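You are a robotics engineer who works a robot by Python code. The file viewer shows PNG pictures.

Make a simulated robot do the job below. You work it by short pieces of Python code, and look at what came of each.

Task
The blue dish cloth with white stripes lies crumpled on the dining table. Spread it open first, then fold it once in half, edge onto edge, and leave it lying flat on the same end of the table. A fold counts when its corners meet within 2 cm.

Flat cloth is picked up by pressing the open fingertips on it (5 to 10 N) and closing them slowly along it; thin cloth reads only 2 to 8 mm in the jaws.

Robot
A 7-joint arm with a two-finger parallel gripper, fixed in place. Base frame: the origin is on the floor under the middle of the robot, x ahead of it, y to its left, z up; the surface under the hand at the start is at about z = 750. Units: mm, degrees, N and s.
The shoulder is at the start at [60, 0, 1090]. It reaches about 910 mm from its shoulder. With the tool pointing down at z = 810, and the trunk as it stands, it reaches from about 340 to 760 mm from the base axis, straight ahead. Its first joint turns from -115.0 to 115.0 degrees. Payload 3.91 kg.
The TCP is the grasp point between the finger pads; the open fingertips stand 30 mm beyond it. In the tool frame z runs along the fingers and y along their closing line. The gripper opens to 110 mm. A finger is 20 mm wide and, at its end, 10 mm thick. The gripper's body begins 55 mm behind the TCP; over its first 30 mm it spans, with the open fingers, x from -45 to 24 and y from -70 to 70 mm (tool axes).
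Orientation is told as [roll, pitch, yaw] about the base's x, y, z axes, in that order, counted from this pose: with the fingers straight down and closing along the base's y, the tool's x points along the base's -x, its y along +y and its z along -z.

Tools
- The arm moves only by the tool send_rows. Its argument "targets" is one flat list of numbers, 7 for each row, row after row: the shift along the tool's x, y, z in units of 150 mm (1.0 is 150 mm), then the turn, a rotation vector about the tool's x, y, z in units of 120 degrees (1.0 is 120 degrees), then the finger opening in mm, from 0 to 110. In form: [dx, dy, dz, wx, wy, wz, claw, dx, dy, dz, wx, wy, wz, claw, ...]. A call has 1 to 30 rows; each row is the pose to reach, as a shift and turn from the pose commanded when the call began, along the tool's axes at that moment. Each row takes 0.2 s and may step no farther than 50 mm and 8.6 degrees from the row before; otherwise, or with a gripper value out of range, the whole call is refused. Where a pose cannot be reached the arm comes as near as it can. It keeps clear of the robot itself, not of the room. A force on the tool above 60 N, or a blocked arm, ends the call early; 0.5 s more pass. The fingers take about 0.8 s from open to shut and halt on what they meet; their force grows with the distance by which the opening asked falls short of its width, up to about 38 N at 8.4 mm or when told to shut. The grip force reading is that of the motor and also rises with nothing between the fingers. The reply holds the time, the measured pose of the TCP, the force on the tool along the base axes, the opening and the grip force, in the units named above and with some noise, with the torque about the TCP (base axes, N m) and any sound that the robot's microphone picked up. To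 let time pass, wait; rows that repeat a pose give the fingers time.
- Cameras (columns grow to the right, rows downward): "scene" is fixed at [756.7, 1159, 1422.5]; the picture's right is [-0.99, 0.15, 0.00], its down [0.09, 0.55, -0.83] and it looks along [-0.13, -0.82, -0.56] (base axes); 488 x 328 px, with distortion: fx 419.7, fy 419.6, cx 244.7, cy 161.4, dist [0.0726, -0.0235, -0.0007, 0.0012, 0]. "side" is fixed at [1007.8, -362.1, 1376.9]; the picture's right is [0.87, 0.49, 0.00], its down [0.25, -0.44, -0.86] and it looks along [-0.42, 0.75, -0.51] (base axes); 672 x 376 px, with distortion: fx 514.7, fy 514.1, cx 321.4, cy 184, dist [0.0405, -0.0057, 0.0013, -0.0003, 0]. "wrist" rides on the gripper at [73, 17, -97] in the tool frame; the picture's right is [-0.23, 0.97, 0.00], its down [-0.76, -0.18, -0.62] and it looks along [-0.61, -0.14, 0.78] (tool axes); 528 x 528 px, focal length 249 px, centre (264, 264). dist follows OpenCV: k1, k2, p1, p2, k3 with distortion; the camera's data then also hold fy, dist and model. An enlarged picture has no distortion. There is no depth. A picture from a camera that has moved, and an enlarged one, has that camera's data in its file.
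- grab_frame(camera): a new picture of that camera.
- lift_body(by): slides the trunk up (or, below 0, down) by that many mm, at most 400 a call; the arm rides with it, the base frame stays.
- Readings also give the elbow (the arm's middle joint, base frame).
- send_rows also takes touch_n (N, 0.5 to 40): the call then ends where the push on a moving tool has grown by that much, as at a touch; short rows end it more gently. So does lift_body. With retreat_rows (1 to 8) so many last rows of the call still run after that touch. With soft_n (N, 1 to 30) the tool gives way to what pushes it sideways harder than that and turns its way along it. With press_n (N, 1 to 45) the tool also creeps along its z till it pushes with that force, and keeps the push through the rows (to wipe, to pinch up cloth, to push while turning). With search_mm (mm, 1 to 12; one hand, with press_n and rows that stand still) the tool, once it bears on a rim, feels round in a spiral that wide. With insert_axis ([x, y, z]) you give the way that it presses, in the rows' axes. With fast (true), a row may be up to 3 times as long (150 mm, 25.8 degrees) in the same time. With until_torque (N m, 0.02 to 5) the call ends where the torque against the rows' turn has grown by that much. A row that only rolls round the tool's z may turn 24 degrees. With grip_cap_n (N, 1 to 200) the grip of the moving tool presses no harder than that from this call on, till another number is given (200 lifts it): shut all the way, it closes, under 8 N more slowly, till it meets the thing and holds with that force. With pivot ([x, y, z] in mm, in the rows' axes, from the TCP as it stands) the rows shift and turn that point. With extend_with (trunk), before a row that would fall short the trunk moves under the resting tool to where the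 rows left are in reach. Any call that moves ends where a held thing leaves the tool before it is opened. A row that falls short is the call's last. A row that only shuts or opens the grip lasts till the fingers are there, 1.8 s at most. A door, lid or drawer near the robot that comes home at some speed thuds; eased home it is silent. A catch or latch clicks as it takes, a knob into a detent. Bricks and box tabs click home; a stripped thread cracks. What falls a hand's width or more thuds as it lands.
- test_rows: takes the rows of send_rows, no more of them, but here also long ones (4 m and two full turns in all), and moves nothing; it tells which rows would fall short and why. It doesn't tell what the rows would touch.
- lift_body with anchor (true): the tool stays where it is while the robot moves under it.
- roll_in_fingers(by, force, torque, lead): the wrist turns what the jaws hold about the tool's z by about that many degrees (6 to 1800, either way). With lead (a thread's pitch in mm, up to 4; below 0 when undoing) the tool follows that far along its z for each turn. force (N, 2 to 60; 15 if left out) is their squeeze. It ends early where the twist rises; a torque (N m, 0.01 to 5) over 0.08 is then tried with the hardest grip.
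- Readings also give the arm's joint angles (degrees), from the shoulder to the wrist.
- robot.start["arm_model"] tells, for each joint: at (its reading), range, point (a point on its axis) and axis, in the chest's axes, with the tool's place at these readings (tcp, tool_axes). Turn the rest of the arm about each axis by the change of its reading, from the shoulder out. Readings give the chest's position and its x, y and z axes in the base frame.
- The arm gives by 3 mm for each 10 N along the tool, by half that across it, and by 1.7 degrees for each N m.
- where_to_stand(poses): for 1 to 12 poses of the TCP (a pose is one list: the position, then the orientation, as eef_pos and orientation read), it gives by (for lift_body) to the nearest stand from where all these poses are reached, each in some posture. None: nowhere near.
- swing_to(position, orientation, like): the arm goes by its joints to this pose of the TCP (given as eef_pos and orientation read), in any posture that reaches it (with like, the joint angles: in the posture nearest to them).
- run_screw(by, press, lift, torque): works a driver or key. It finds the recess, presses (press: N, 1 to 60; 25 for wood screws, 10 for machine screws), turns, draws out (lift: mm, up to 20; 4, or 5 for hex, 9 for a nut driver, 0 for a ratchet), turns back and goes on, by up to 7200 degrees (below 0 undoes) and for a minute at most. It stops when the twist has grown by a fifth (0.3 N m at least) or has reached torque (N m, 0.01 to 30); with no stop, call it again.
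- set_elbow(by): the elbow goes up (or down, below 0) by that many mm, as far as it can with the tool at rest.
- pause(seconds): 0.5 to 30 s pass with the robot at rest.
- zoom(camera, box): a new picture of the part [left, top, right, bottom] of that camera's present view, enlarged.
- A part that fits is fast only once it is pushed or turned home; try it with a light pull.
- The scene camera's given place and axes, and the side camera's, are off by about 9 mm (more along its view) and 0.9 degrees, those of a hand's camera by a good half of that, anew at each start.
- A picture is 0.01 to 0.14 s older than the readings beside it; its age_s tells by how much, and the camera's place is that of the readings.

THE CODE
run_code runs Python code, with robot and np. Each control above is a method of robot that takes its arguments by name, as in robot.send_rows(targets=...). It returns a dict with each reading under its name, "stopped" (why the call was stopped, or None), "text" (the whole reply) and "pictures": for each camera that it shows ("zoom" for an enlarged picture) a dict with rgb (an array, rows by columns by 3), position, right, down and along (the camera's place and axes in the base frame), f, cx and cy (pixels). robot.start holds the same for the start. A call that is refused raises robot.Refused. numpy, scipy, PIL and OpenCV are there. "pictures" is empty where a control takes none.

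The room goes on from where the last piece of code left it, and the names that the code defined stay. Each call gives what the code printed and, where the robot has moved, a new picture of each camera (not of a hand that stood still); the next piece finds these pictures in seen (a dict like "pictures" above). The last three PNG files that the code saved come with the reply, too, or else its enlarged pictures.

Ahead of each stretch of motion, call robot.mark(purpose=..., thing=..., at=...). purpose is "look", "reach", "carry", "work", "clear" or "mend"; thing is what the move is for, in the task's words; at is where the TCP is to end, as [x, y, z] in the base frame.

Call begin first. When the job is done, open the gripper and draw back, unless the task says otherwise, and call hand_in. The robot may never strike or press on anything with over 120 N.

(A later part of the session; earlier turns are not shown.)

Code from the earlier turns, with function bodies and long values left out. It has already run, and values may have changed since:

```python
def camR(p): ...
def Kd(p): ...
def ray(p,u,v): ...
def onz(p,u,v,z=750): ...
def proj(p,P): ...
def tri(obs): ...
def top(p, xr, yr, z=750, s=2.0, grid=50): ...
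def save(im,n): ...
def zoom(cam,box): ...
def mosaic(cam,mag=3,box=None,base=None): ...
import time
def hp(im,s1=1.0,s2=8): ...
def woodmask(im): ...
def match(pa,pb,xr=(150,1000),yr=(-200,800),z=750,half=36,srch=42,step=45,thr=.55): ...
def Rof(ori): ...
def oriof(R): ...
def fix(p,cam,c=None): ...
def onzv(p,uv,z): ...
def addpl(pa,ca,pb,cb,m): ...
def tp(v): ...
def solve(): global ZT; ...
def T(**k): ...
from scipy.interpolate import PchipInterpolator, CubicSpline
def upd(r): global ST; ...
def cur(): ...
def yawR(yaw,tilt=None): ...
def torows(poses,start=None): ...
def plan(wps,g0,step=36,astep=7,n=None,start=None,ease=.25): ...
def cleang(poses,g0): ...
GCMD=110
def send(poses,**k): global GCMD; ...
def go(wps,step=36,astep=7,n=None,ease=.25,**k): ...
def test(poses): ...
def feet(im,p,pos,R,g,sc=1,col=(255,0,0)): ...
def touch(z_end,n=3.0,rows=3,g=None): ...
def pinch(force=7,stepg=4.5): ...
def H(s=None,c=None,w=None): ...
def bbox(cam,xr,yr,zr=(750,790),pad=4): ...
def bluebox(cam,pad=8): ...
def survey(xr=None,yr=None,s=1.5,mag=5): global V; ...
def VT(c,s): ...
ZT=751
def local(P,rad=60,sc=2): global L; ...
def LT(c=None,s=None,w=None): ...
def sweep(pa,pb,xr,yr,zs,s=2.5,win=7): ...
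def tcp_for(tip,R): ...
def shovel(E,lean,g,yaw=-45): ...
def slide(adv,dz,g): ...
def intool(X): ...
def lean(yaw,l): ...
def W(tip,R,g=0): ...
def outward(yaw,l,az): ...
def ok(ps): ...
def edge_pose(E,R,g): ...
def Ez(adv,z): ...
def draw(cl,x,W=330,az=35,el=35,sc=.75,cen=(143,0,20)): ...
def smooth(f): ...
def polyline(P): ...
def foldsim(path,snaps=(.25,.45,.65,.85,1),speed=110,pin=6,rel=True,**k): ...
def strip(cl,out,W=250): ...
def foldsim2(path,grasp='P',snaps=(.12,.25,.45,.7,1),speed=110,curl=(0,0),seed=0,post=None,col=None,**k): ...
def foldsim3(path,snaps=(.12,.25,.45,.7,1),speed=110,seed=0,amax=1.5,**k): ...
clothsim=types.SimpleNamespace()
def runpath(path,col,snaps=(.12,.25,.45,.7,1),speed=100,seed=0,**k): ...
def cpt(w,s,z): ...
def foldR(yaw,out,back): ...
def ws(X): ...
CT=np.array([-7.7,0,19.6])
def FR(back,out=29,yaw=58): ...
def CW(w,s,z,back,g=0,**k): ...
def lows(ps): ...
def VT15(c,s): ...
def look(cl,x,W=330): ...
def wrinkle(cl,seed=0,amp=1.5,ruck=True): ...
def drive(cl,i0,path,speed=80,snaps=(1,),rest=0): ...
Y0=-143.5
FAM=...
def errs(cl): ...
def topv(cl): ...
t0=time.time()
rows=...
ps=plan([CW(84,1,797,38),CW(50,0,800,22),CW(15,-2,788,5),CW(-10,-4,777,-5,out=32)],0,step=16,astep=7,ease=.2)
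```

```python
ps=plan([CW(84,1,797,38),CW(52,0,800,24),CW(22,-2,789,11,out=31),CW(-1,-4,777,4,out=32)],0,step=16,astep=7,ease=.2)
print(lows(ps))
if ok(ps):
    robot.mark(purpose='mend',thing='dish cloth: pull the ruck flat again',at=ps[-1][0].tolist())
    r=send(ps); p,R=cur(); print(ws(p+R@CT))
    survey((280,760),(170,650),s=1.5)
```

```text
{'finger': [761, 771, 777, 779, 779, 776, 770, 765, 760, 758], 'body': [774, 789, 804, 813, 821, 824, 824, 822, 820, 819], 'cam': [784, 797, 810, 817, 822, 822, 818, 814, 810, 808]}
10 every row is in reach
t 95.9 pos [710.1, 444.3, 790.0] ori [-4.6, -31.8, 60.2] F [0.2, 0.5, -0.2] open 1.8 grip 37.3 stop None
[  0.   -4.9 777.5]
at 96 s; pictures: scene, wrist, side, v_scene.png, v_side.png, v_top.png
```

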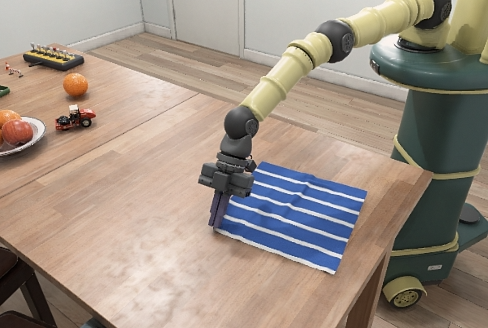

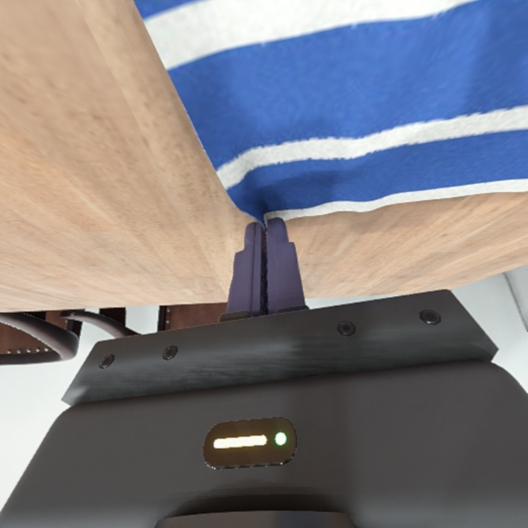

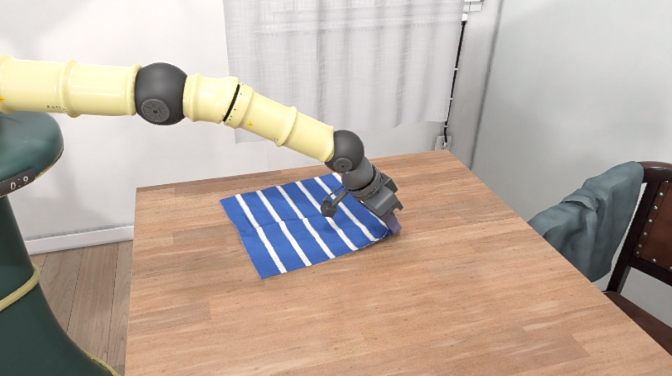

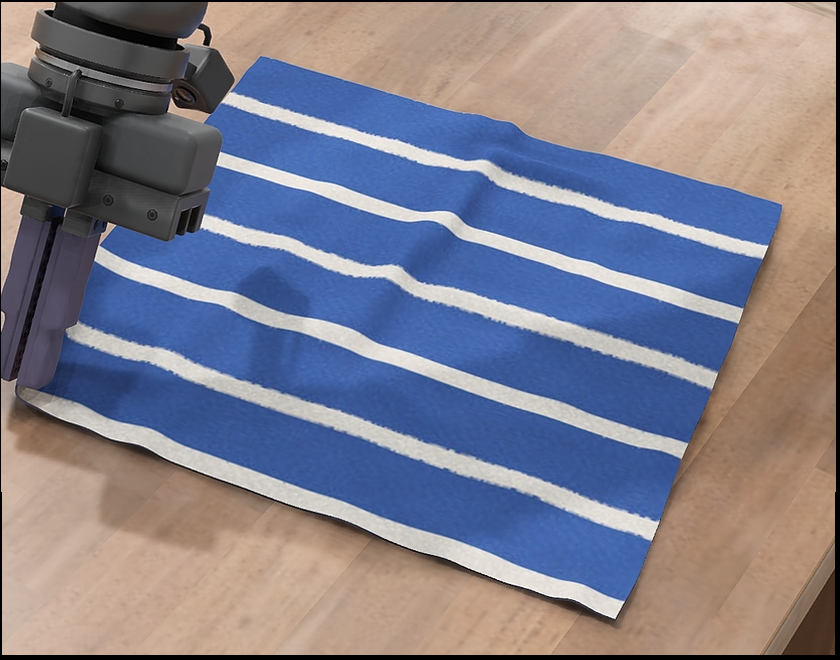

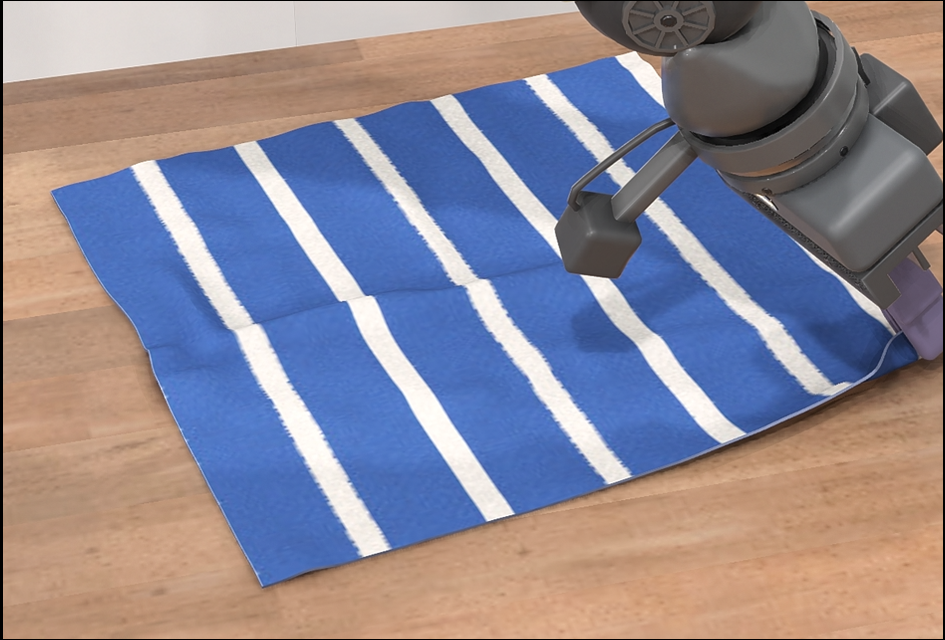

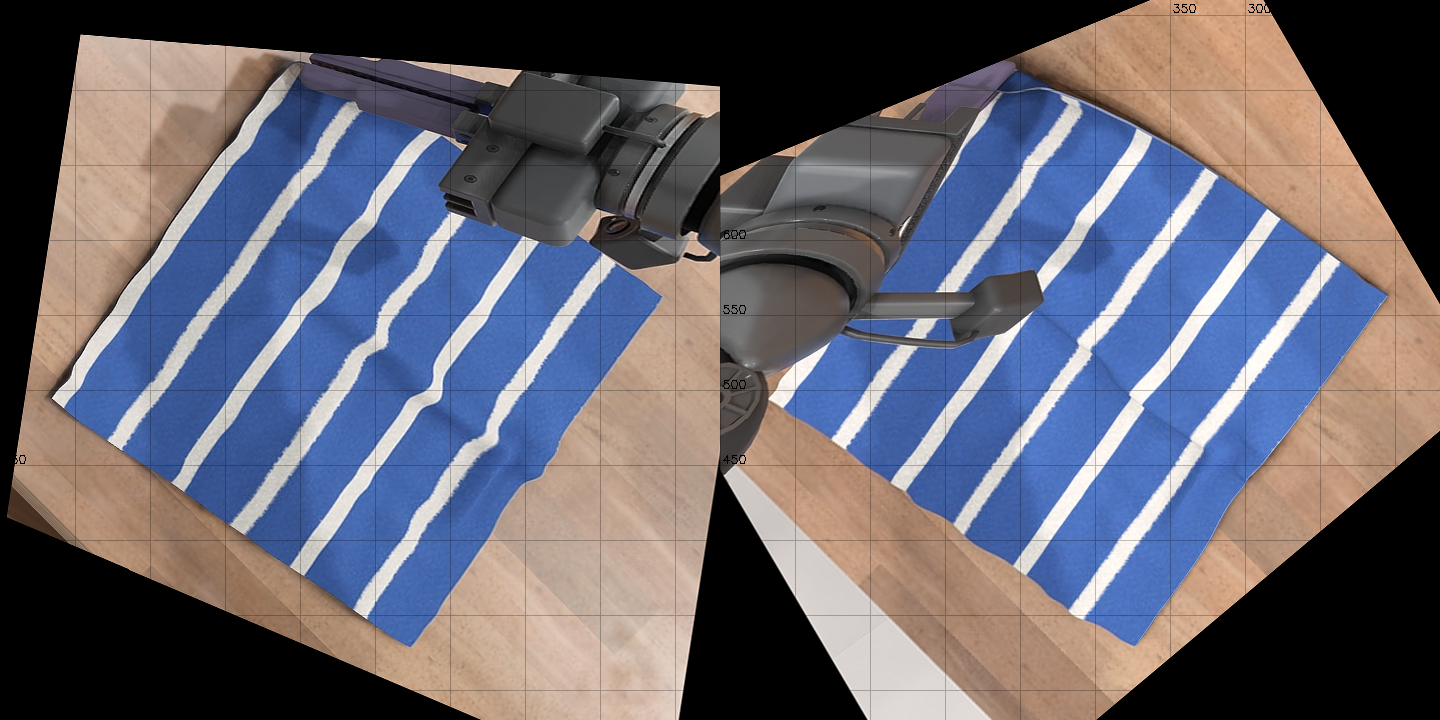

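```python
oA,oB=VT((261,56),(264,587)),VT((781,205),(51,192)); print(oA,oB,onz(V['scene'],615,618,ZT+2))
A_,B_=oA[0],oB[0]
ew=np.r_[(B_-A_)[:2]/np.linalg.norm((B_-A_)[:2]),0]; es=np.array([-ew[1],ew[0],0]); C0=np.r_[A_[:2],0]-296*es
YW=np.degrees(np.arctan2(-es[1],-es[0])); print(ew.round(3).tolist(),C0,YW)
p,R=cur(); print(ws(p+R@CT))
ps=plan([CW(28,5,786,14,yaw=YW+8,out=30),CW(62,16,790,28,yaw=YW+20),CW(108,32,789,38,yaw=YW+30)],0,step=15,astep=7,ease=.2)
print(lows(ps))
if ok(ps):
    robot.mark(purpose='work',thing='dish cloth: turn the corner over to raise the edge for the fold',at=ps[-1][0].tolist())
    r=send(ps); p,R=cur(); print(ws(p+R@CT))
    V['scene']=fix(mosaic('scene',5,box=[225,150,375,280]),'scene'); V['side']=fix(mosaic('side',5,box=[210,165,400,290]),'side')
    for k in V: save(V[k]['rgb'],f'v_{k}.png')
```

```text
(array([561.8, 206.8, 751.1]), [0.5, 0.5]) (array([328. , 374.8, 751.2]), [0.1, 0.1]) [494.2 615.2 753. ]
[-0.812, 0.584, 0.0] [734.6 447.1   0. ] 54.293587371277255
[ 18.4  -0.3 777.5]
{'finger': [760, 764, 766, 768, 769, 769, 769, 769, 769, 768], 'body': [820, 820, 817, 813, 808, 803, 799, 795, 791, 790], 'cam': [810, 813, 814, 812, 810, 807, 804, 801, 799, 798]}
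10 every row is in reach
t 98.3 pos [618.5, 467.7, 798.8] ori [-41.5, -22.2, 103.0] F [0.3, 0.5, 0.8] open 1.8 grip 37.5 stop None
[107.2  32.9 788.1]
at 98 s; pictures: scene, wrist, side, v_scene.png, v_side.png
```

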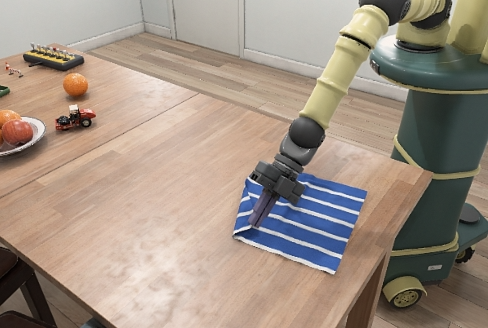

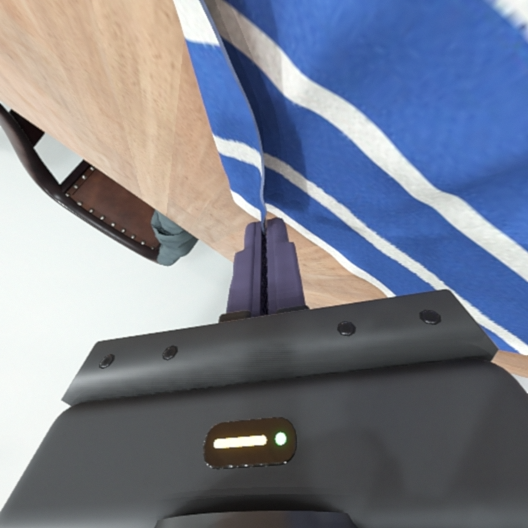

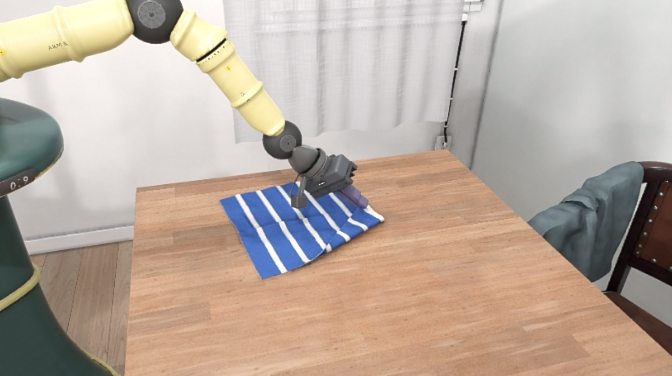

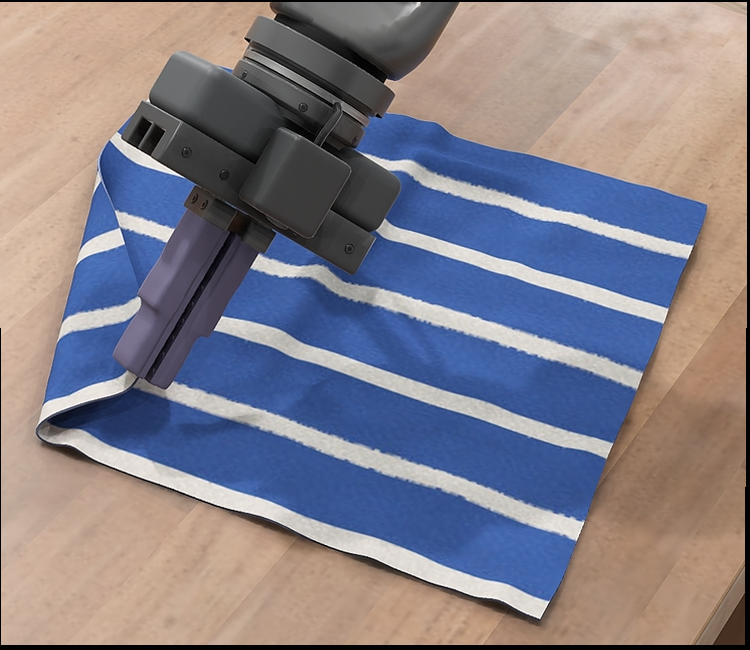

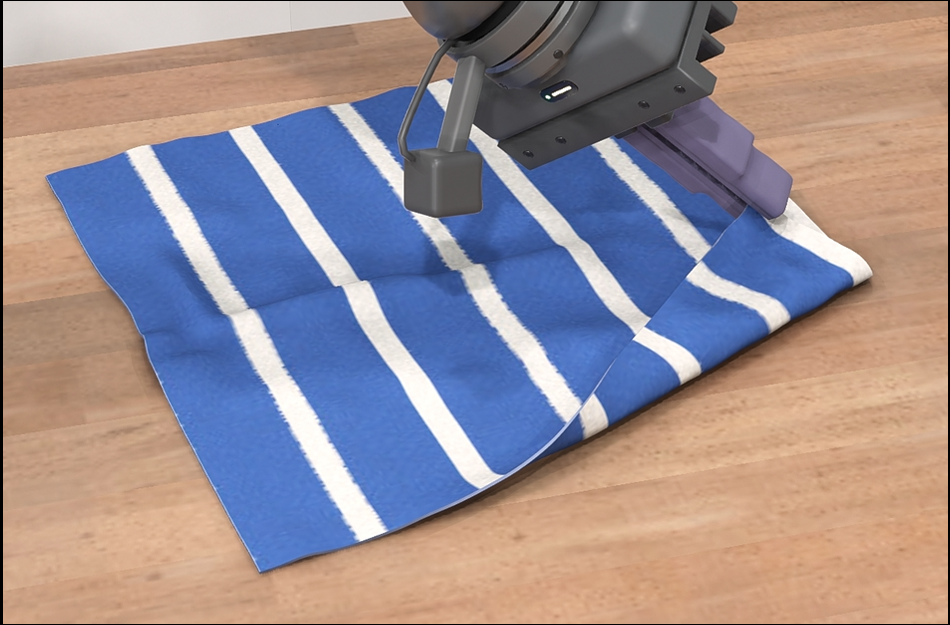

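```python
def edge_points(pts):
    for n,c_,s_ in pts:
        o=VT(c_,s_); print(n,ws(o[0]),o[1])
edge_points([('s2',(110,141),(503,476)),('s3',(99,172),(594,392)),('s4a',(124,244),(644,327)),('s4b',(120,230),(634,341)),('s5',(137,298),(688,277)),('crease',(37,432),(872,275))])
```

```text
s2 [  3.1 198.2 759.9] [0.1, 0.1]
s3 [ 18.4 154.3 775.2] [0.7, 0.7]
s4a [ 52.3 115.5 771.4] [0.0, 0.0]
s4b [ 45.8 123.4 771.4] [0.4, 0.4]
s5 [ 75.2  83.7 771.8] [0.3, 0.3]
crease [ 66.6   1.1 755.3] [0.4, 0.4]
at 98 s; pictures: none, as the robot has not moved
```

```python
pz,Rz,_=CW(109,32.5,778,38,yaw=YW+30)
ps=[CW(108,32.5,784,38,yaw=YW+30),(pz,Rz,0),(pz+Rz@np.array([0,-3,0]),Rz,8),(pz+Rz@np.array([0,-5,-4]),Rz,13)]
st=(ps[-1][0],Rz)
Rm=yawR(YW+28)
ps2=plan([(ps[-1][0]+Rz@np.array([0,0,-26])+[0,0,4],Rz,13),W(cpt(75,100,812),FR(18,14,YW+29),24),W(cpt(22,152,800),Rm,32)],13,step=24,astep=7,start=st)
ps+=cleang(ps2,13)
print(lows(ps))
if ok(ps):
    robot.mark(purpose='clear',thing='dish cloth: set the turned corner down',at=ps[6][0].tolist())
    r=send(ps[:4])
    robot.mark(purpose='reach',thing='dish cloth, middle of the raised edge',at=ps[-1][0].tolist())
    r=send(ps[4:]); print(r['joint angles'])
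    local(cpt(25,150,772),rad=75)
```

```text
{'finger': [763, 757, 759, 763, 766, 776, 789, 797, 803, 806, 806, 805, 803, 801, 800], 'body': [785, 779, 781, 785, 788, 798, 815, 834, 850, 863, 873, 880, 884, 885, 885], 'cam': [793, 787, 789, 793, 796, 806, 824, 845, 865, 881, 894, 905, 912, 914, 915]}
15 every row is in reach
t 99.7 pos [619.3, 467.8, 795.1] ori [-42.0, -22.5, 103.8] F [-0.9, 0.7, -0.7] open 12.8 grip 0.0 stop None
t 102.4 pos [623.2, 337.4, 830.0] ori [-0.1, -0.2, 82.1] F [-0.5, 0.1, 0.3] open 31.8 grip 0.0 stop None
[-28.8, 70.4, 4.5, 53.9, -5.0, 55.7, -48.8]
at 102 s; pictures: scene, wrist, side, l_scene.png, l_side.png, l_wrist.png
```

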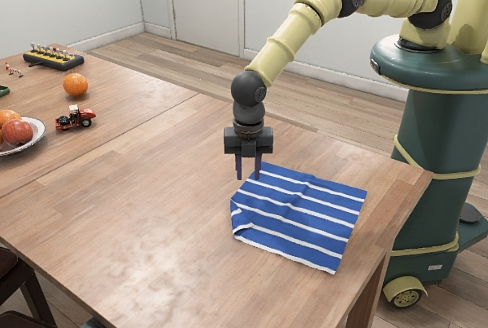

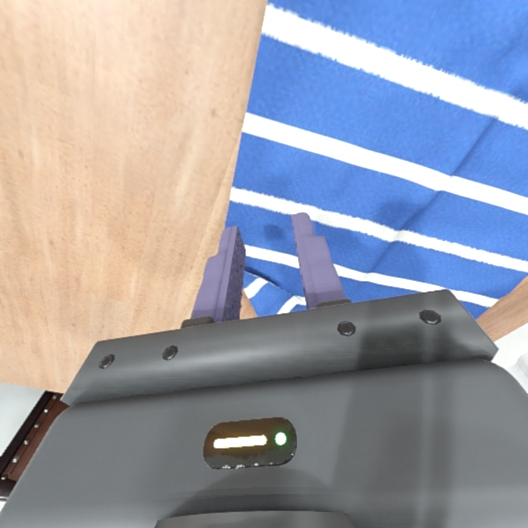

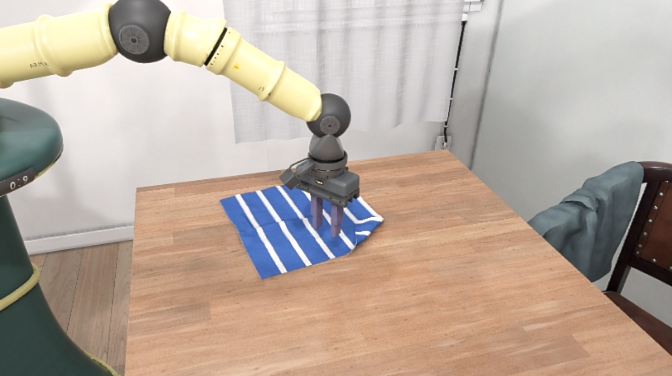

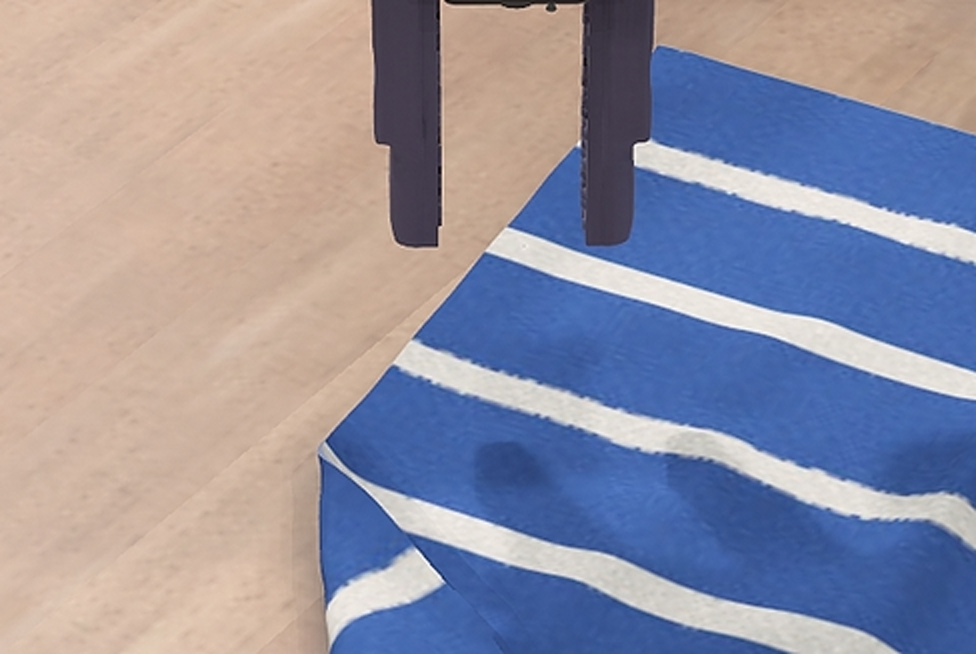

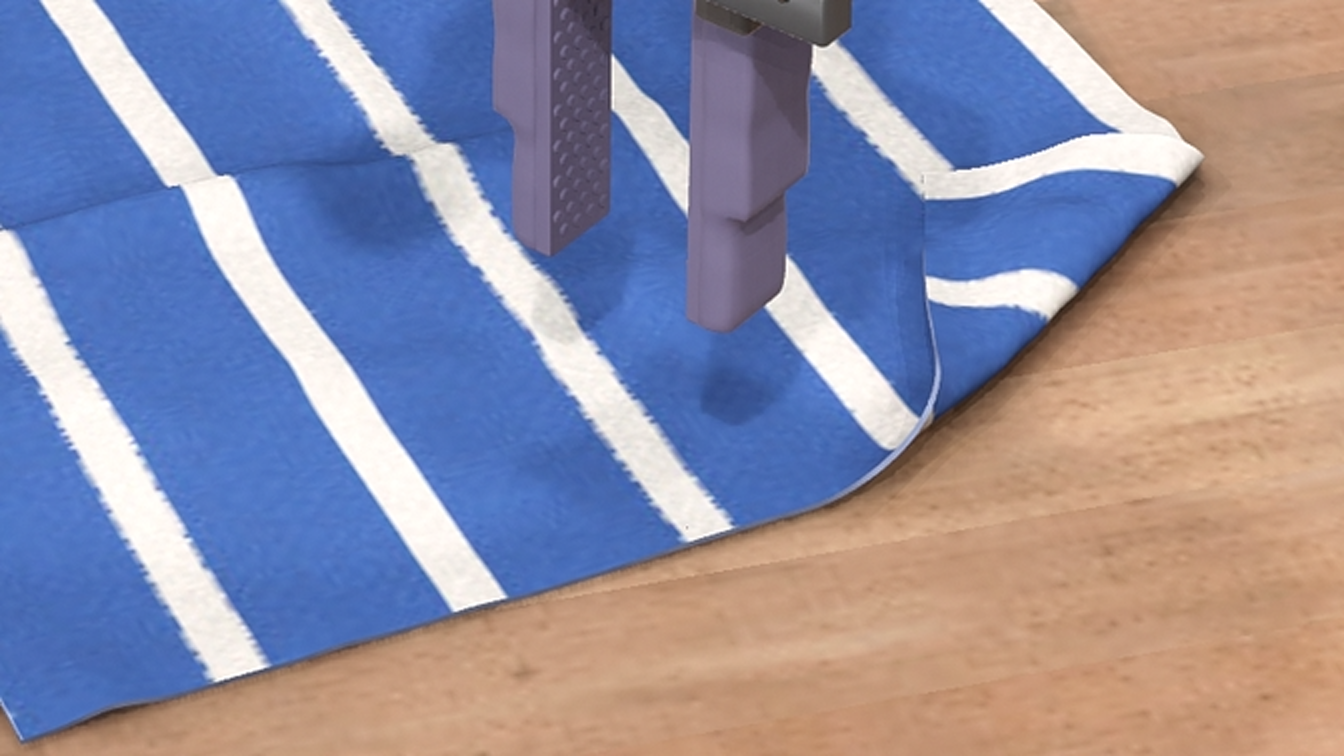

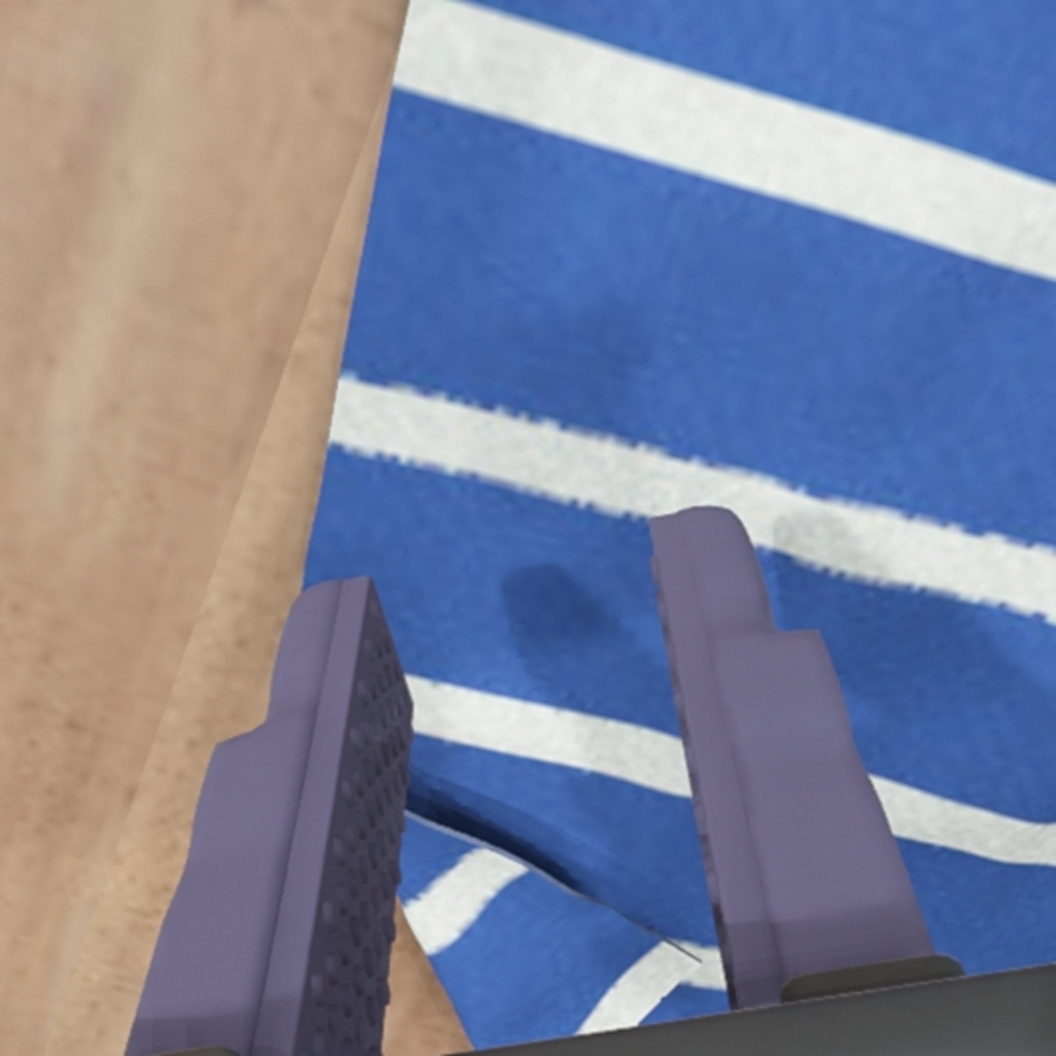

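```python
def dens(P,n=200):
    P=np.array(P,float); s=np.r_[0,np.cumsum(np.linalg.norm(np.diff(P,axis=0),axis=1))]; return PchipInterpolator(s,P)(np.linspace(0,s[-1],n))
def curve(ca,pa,cb,pb,n=14):
    B=dens(pb,150)
    for a in dens(pa,n):
        o=min((tri([(ca,*a),(cb,*b)]) for b in B),key=lambda o:o[1][0]); print(a.round(),ws(o[0]),o[1])
curve(L['side'],[(735,527),(830,500),(870,473),(895,451),(925,418),(938,378),(933,335),(927,300),(924,240),(925,178)],L['scene'],[(412,340),(395,365),(360,406),(330,440),(321,451),(333,464),(352,483),(385,517),(415,549),(447,581),(510,650)],16)
print('s4a',ws(LT((352,484),(925,418))[0]),'s5',ws(LT((415,549),(927,300),(483,850))[0]),'C',ws(LT(None,(925,178),(702,960))[0]))
p,R=cur()
print('inner near',ws(LT((590,246),(552,256),(651,520))[0]),ws(p+R@np.array([10,16,30])))
t0=time.time(); rows=[]
for i0 in (7,12):
    y=Y0+i0*14.35; ims=[]; res=[]
    for k in FAM:
        cl=clothsim.Cloth(n=21,mu=.6,muc=.2,**k); wrinkle(cl)
        drive(cl,i0,[(5,y,13),(20,y,25),(55,y,33),(110,y,35),(180,y,35),(250,y,32),(289,y,15)],speed=90,rest=400)
        res.append(errs(cl)); ims.append(topv(cl))
    print(i0,res,round(time.time()-t0)); rows.append(np.hstack(ims))
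save(np.vstack(rows),'a.png')
```

```text
[735. 527.] [  0.6 147.8 752.1] [0.1, 0.1]
[767. 522.] [ 46.7 116.5 709.1] [0.0, 0.0]
[797. 513.] [ 33.6 116.4 721. ] [0.0, 0.0]
[825. 502.] [  0.3 127.9 752. ] [0.0, 0.0]
[852. 487.] [ 15.7 113.5 740. ] [0.0, 0.0]
[877. 467.] [  2.1 115.7 755.4] [0.0, 0.0]
[900. 446.] [  6.8 108.  754.9] [0.0, 0.0]
[922. 423.] [  5.1 104.6 760.9] [0.3, 0.3]
[935. 395.] [  7.8 100.2 764.7] [0.2, 0.2]
[937. 364.] [ 10.4  98.3 769.7] [0.0, 0.0]
[933. 333.] [ 13.7  97.8 775. ] [0.0, 0.0]
[927. 303.] [ 39.5  84.7 761.4] [0.0, 0.0]
[925. 272.] [ 50.6  79.3 760.4] [0.0, 0.0]
[924. 240.] [ 62.   73.4 759.2] [0.0, 0.0]
[924. 209.] [ 26.6  93.8 795.9] [0.1, 0.1]
[925. 178.] [ 29.7  92.3 801.1] [0.1, 0.1]
s4a [ 13.3 100.8 756.2] s5 [ 38.2  83.8 762.6] C [ 85.8  60.1 756.8]
inner near [ 40.8 166.  792.4] [ 35.9 170.3 799.9]
7 [(2, 129, 27), (2, 149, 27), (5, 10, 11), (17, 32, 14), (3, 6, 8), (11, 64, 14)] 56
12 [(2, 2, 4), (2, 2, 4), (2, 2, 5), (5, 2, 8), (3, 3, 6), (29, 53, 14)] 121
at 102 s; pictures: a.png
```

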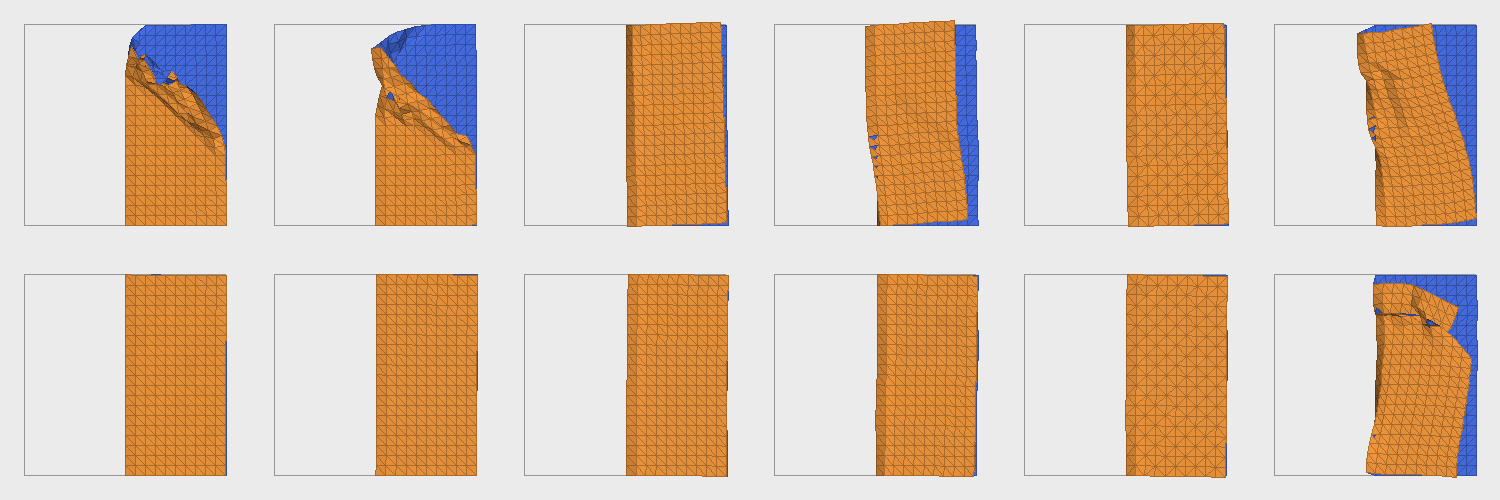

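```python
def SH(w,s,z,l,g,dy): return shovel(cpt(w,s,z),l,g,YW+dy)
def along(n,dy=35,ref=(7,102)): return ref[0]+n*np.cos(np.radians(dy)),ref[1]+n*np.sin(np.radians(dy))
robot.mark(purpose='reach',thing='dish cloth, standing loop of the edge',at=SH(*along(7),756,6,1.5,35)[0].tolist())
ps=cleang(plan([SH(*along(-14),780,5,25,34),SH(*along(-14),756.5,6,25,35)],GCMD,step=18),GCMD)
ps+=[SH(*along(n),756.5,6,g,35) for n,g in ((-10,21),(-5,16),(0,10),(4,5),(6.5,0),(6.5,0),(6.5,0))]
print(lows(ps)['finger'])
if ok(ps):
    r=send(ps); p,R=cur(); print(ws(p+30*R[:,2]))
    local(cpt(15,108,765),rad=60)
```

```text
[800, 799, 796, 790, 776, 761, 757, 756, 756, 756, 756, 755, 755, 755]
14 would fall short: row 4, 5, 6, 7, 8, 9, 10, 11, 12, 13, 14 (row 4: the arm is stretched; short by 16.0 mm and 2.0 degrees; no clear posture reaches the last pose from here; it does with the tool turned by [0.0, -30.0, 0.0] degrees about the base axes; with extend_with the robot looks for a place from which the rows are in reach)
at 102 s; pictures: scene, wrist, side
```

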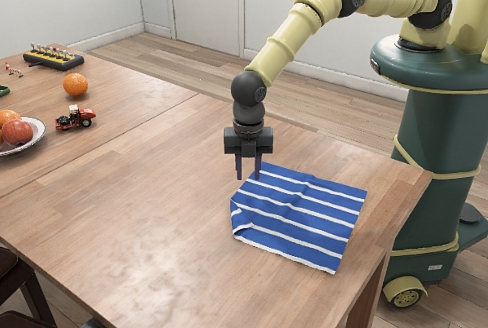

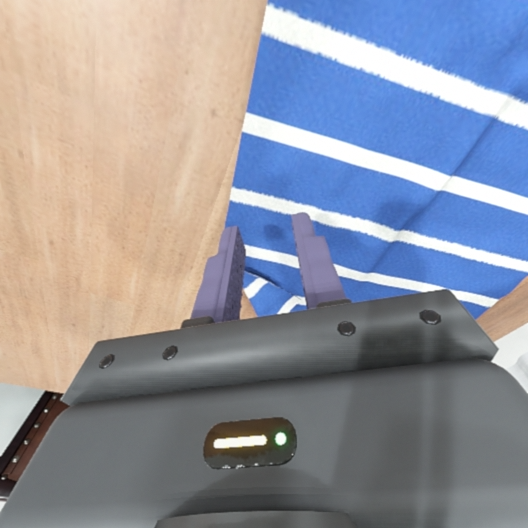

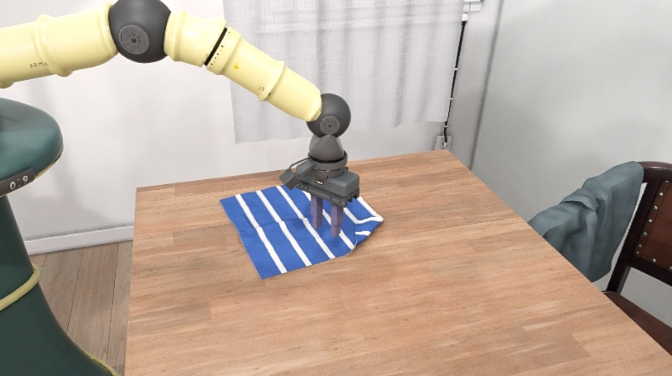

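```python
def SH(w,s,z,l,g,dy,out=0):
    R=FR(-l,out,YW+dy); return (cpt(w,s,z)-R@np.array([0,-g/2,30.]),R,g)
ps=cleang(plan([SH(*along(-14),782,0,25,34,12),SH(*along(-14),757.5,0,25,35,13)],GCMD,step=18),GCMD)
ps+=[SH(*along(n),757.5,0,g,35,13) for n,g in ((-10,21),(-5,16),(0,10),(4,5),(6.5,0),(6.5,0),(6.5,0))]
print(lows(ps)['finger'])
nxt=[SH(22,113,766,4,0,30,13),SH(24,135,760,7,14,26,12),SH(24,166,758.5,10,14,22,6)]
if ok(ps+nxt):
    robot.mark(purpose='reach',thing='dish cloth, standing loop of the edge',at=ps[-1][0].tolist())
    r=send(ps); p,R=cur(); print(ws(p+30*R[:,2]))
    local(cpt(15,108,765),rad=60)
```

```text
[800, 798, 795, 788, 773, 760, 755, 755, 755, 755, 755, 755, 755, 755]
17 every row is in reach
t 105.4 pos [667.8, 360.7, 786.7] ori [0.2, -13.1, 89.1] F [0.3, 0.2, 0.1] open 1.7 grip 37.7 stop None
[  7.7 103.6 757.5]
at 105 s; pictures: scene, wrist, side, l_scene.png, l_side.png, l_wrist.png
```

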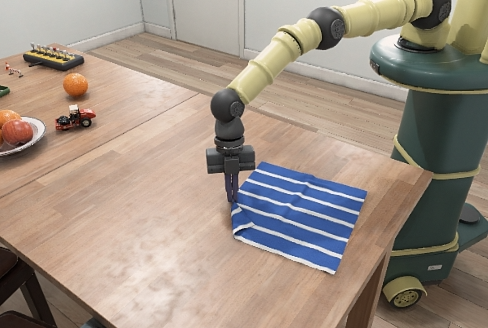

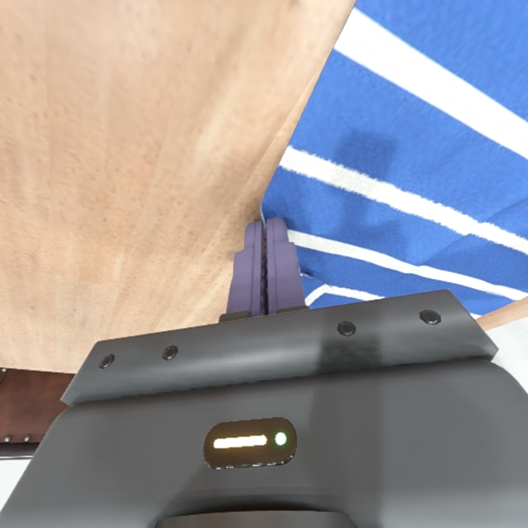

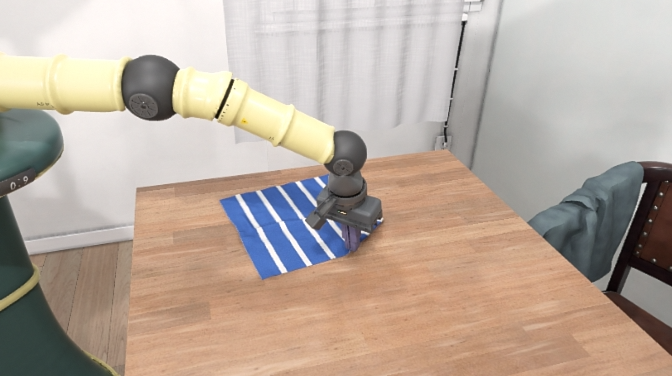

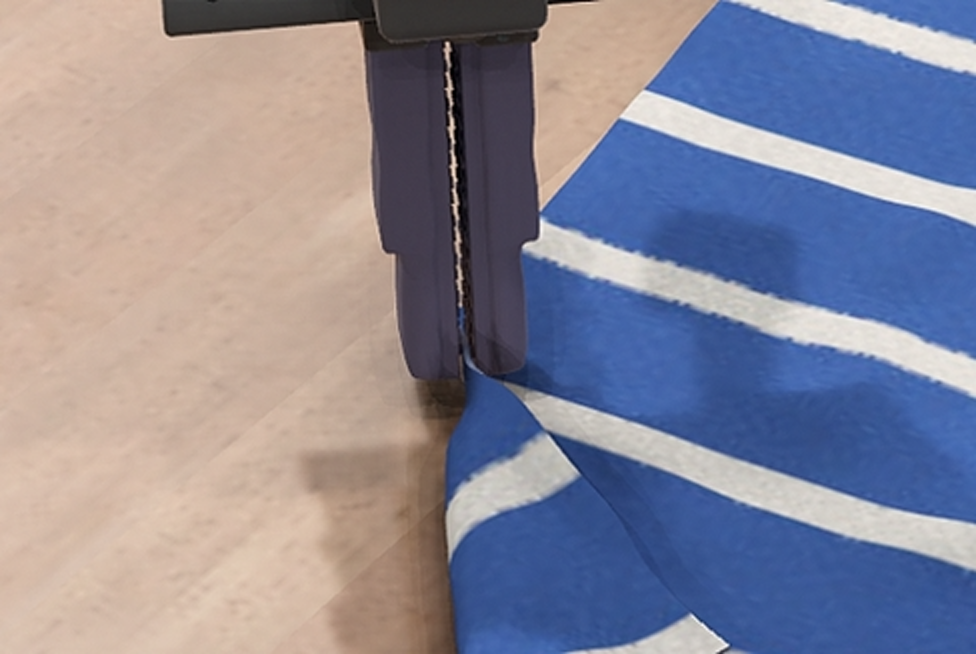

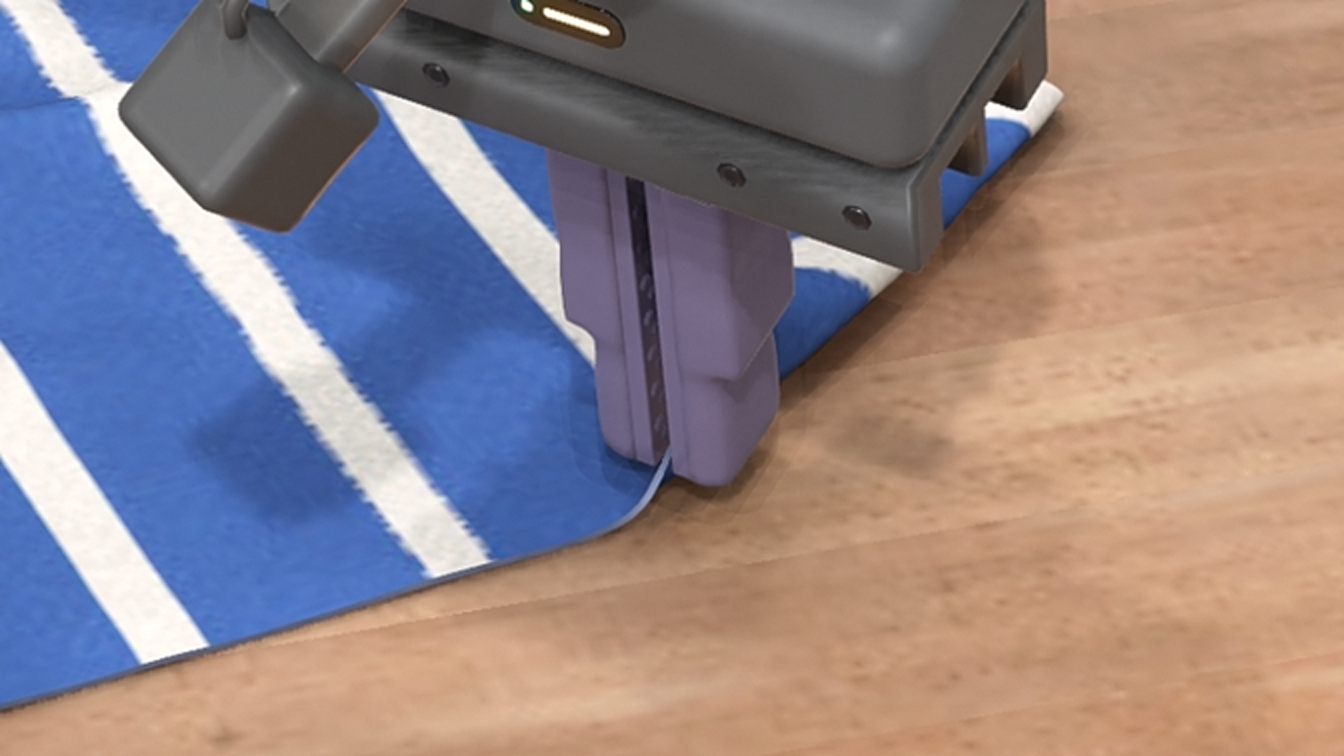

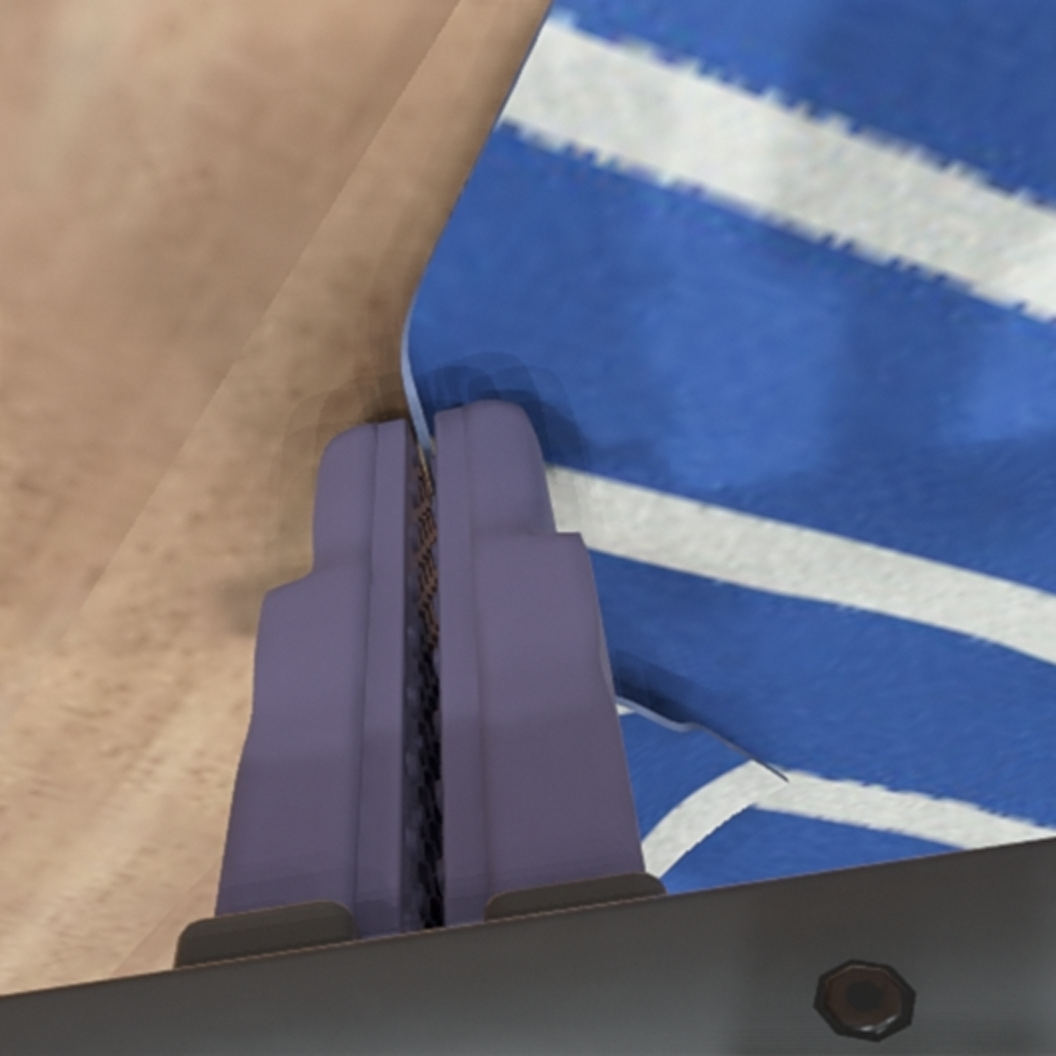

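```python
robot.mark(purpose='work',thing='dish cloth: run the fingers along the raised edge to its middle',at=SH(26,166,759,10,14,22,6)[0].tolist())
ps=[SH(11,106,762,1,0,34,13),SH(18,110,768,2,0,32,13),SH(24,113,771,3,0,30,13),SH(25,114,771,4,0,30,13),SH(24.5,114,770,4,7,30,13),SH(24.5,114.5,765,4,13,30,13),SH(25,117,761,5,13,29,13),SH(26,124,759.5,6,13,28,12),SH(26.5,133,759,7,13,27,11)]
print(lows(ps)['finger'])
if ok(ps):
    r=send(ps); p,R=cur(); print(ws(p+R@np.array([0,-6.5,30])))
    local(cpt(25,135,768),rad=70)
```

```text
[760, 765, 768, 768, 767, 762, 758, 757, 757]
9 every row is in reach
t 107.7 pos [629.2, 349.1, 791.2] ori [6.9, -11.0, 80.0] F [-0.1, -0.1, 0.8] open 12.9 grip 0.1 stop None
[ 28.3 134.6 761.2]
at 108 s; pictures: scene, wrist, side, l_scene.png, l_side.png, l_wrist.png
```

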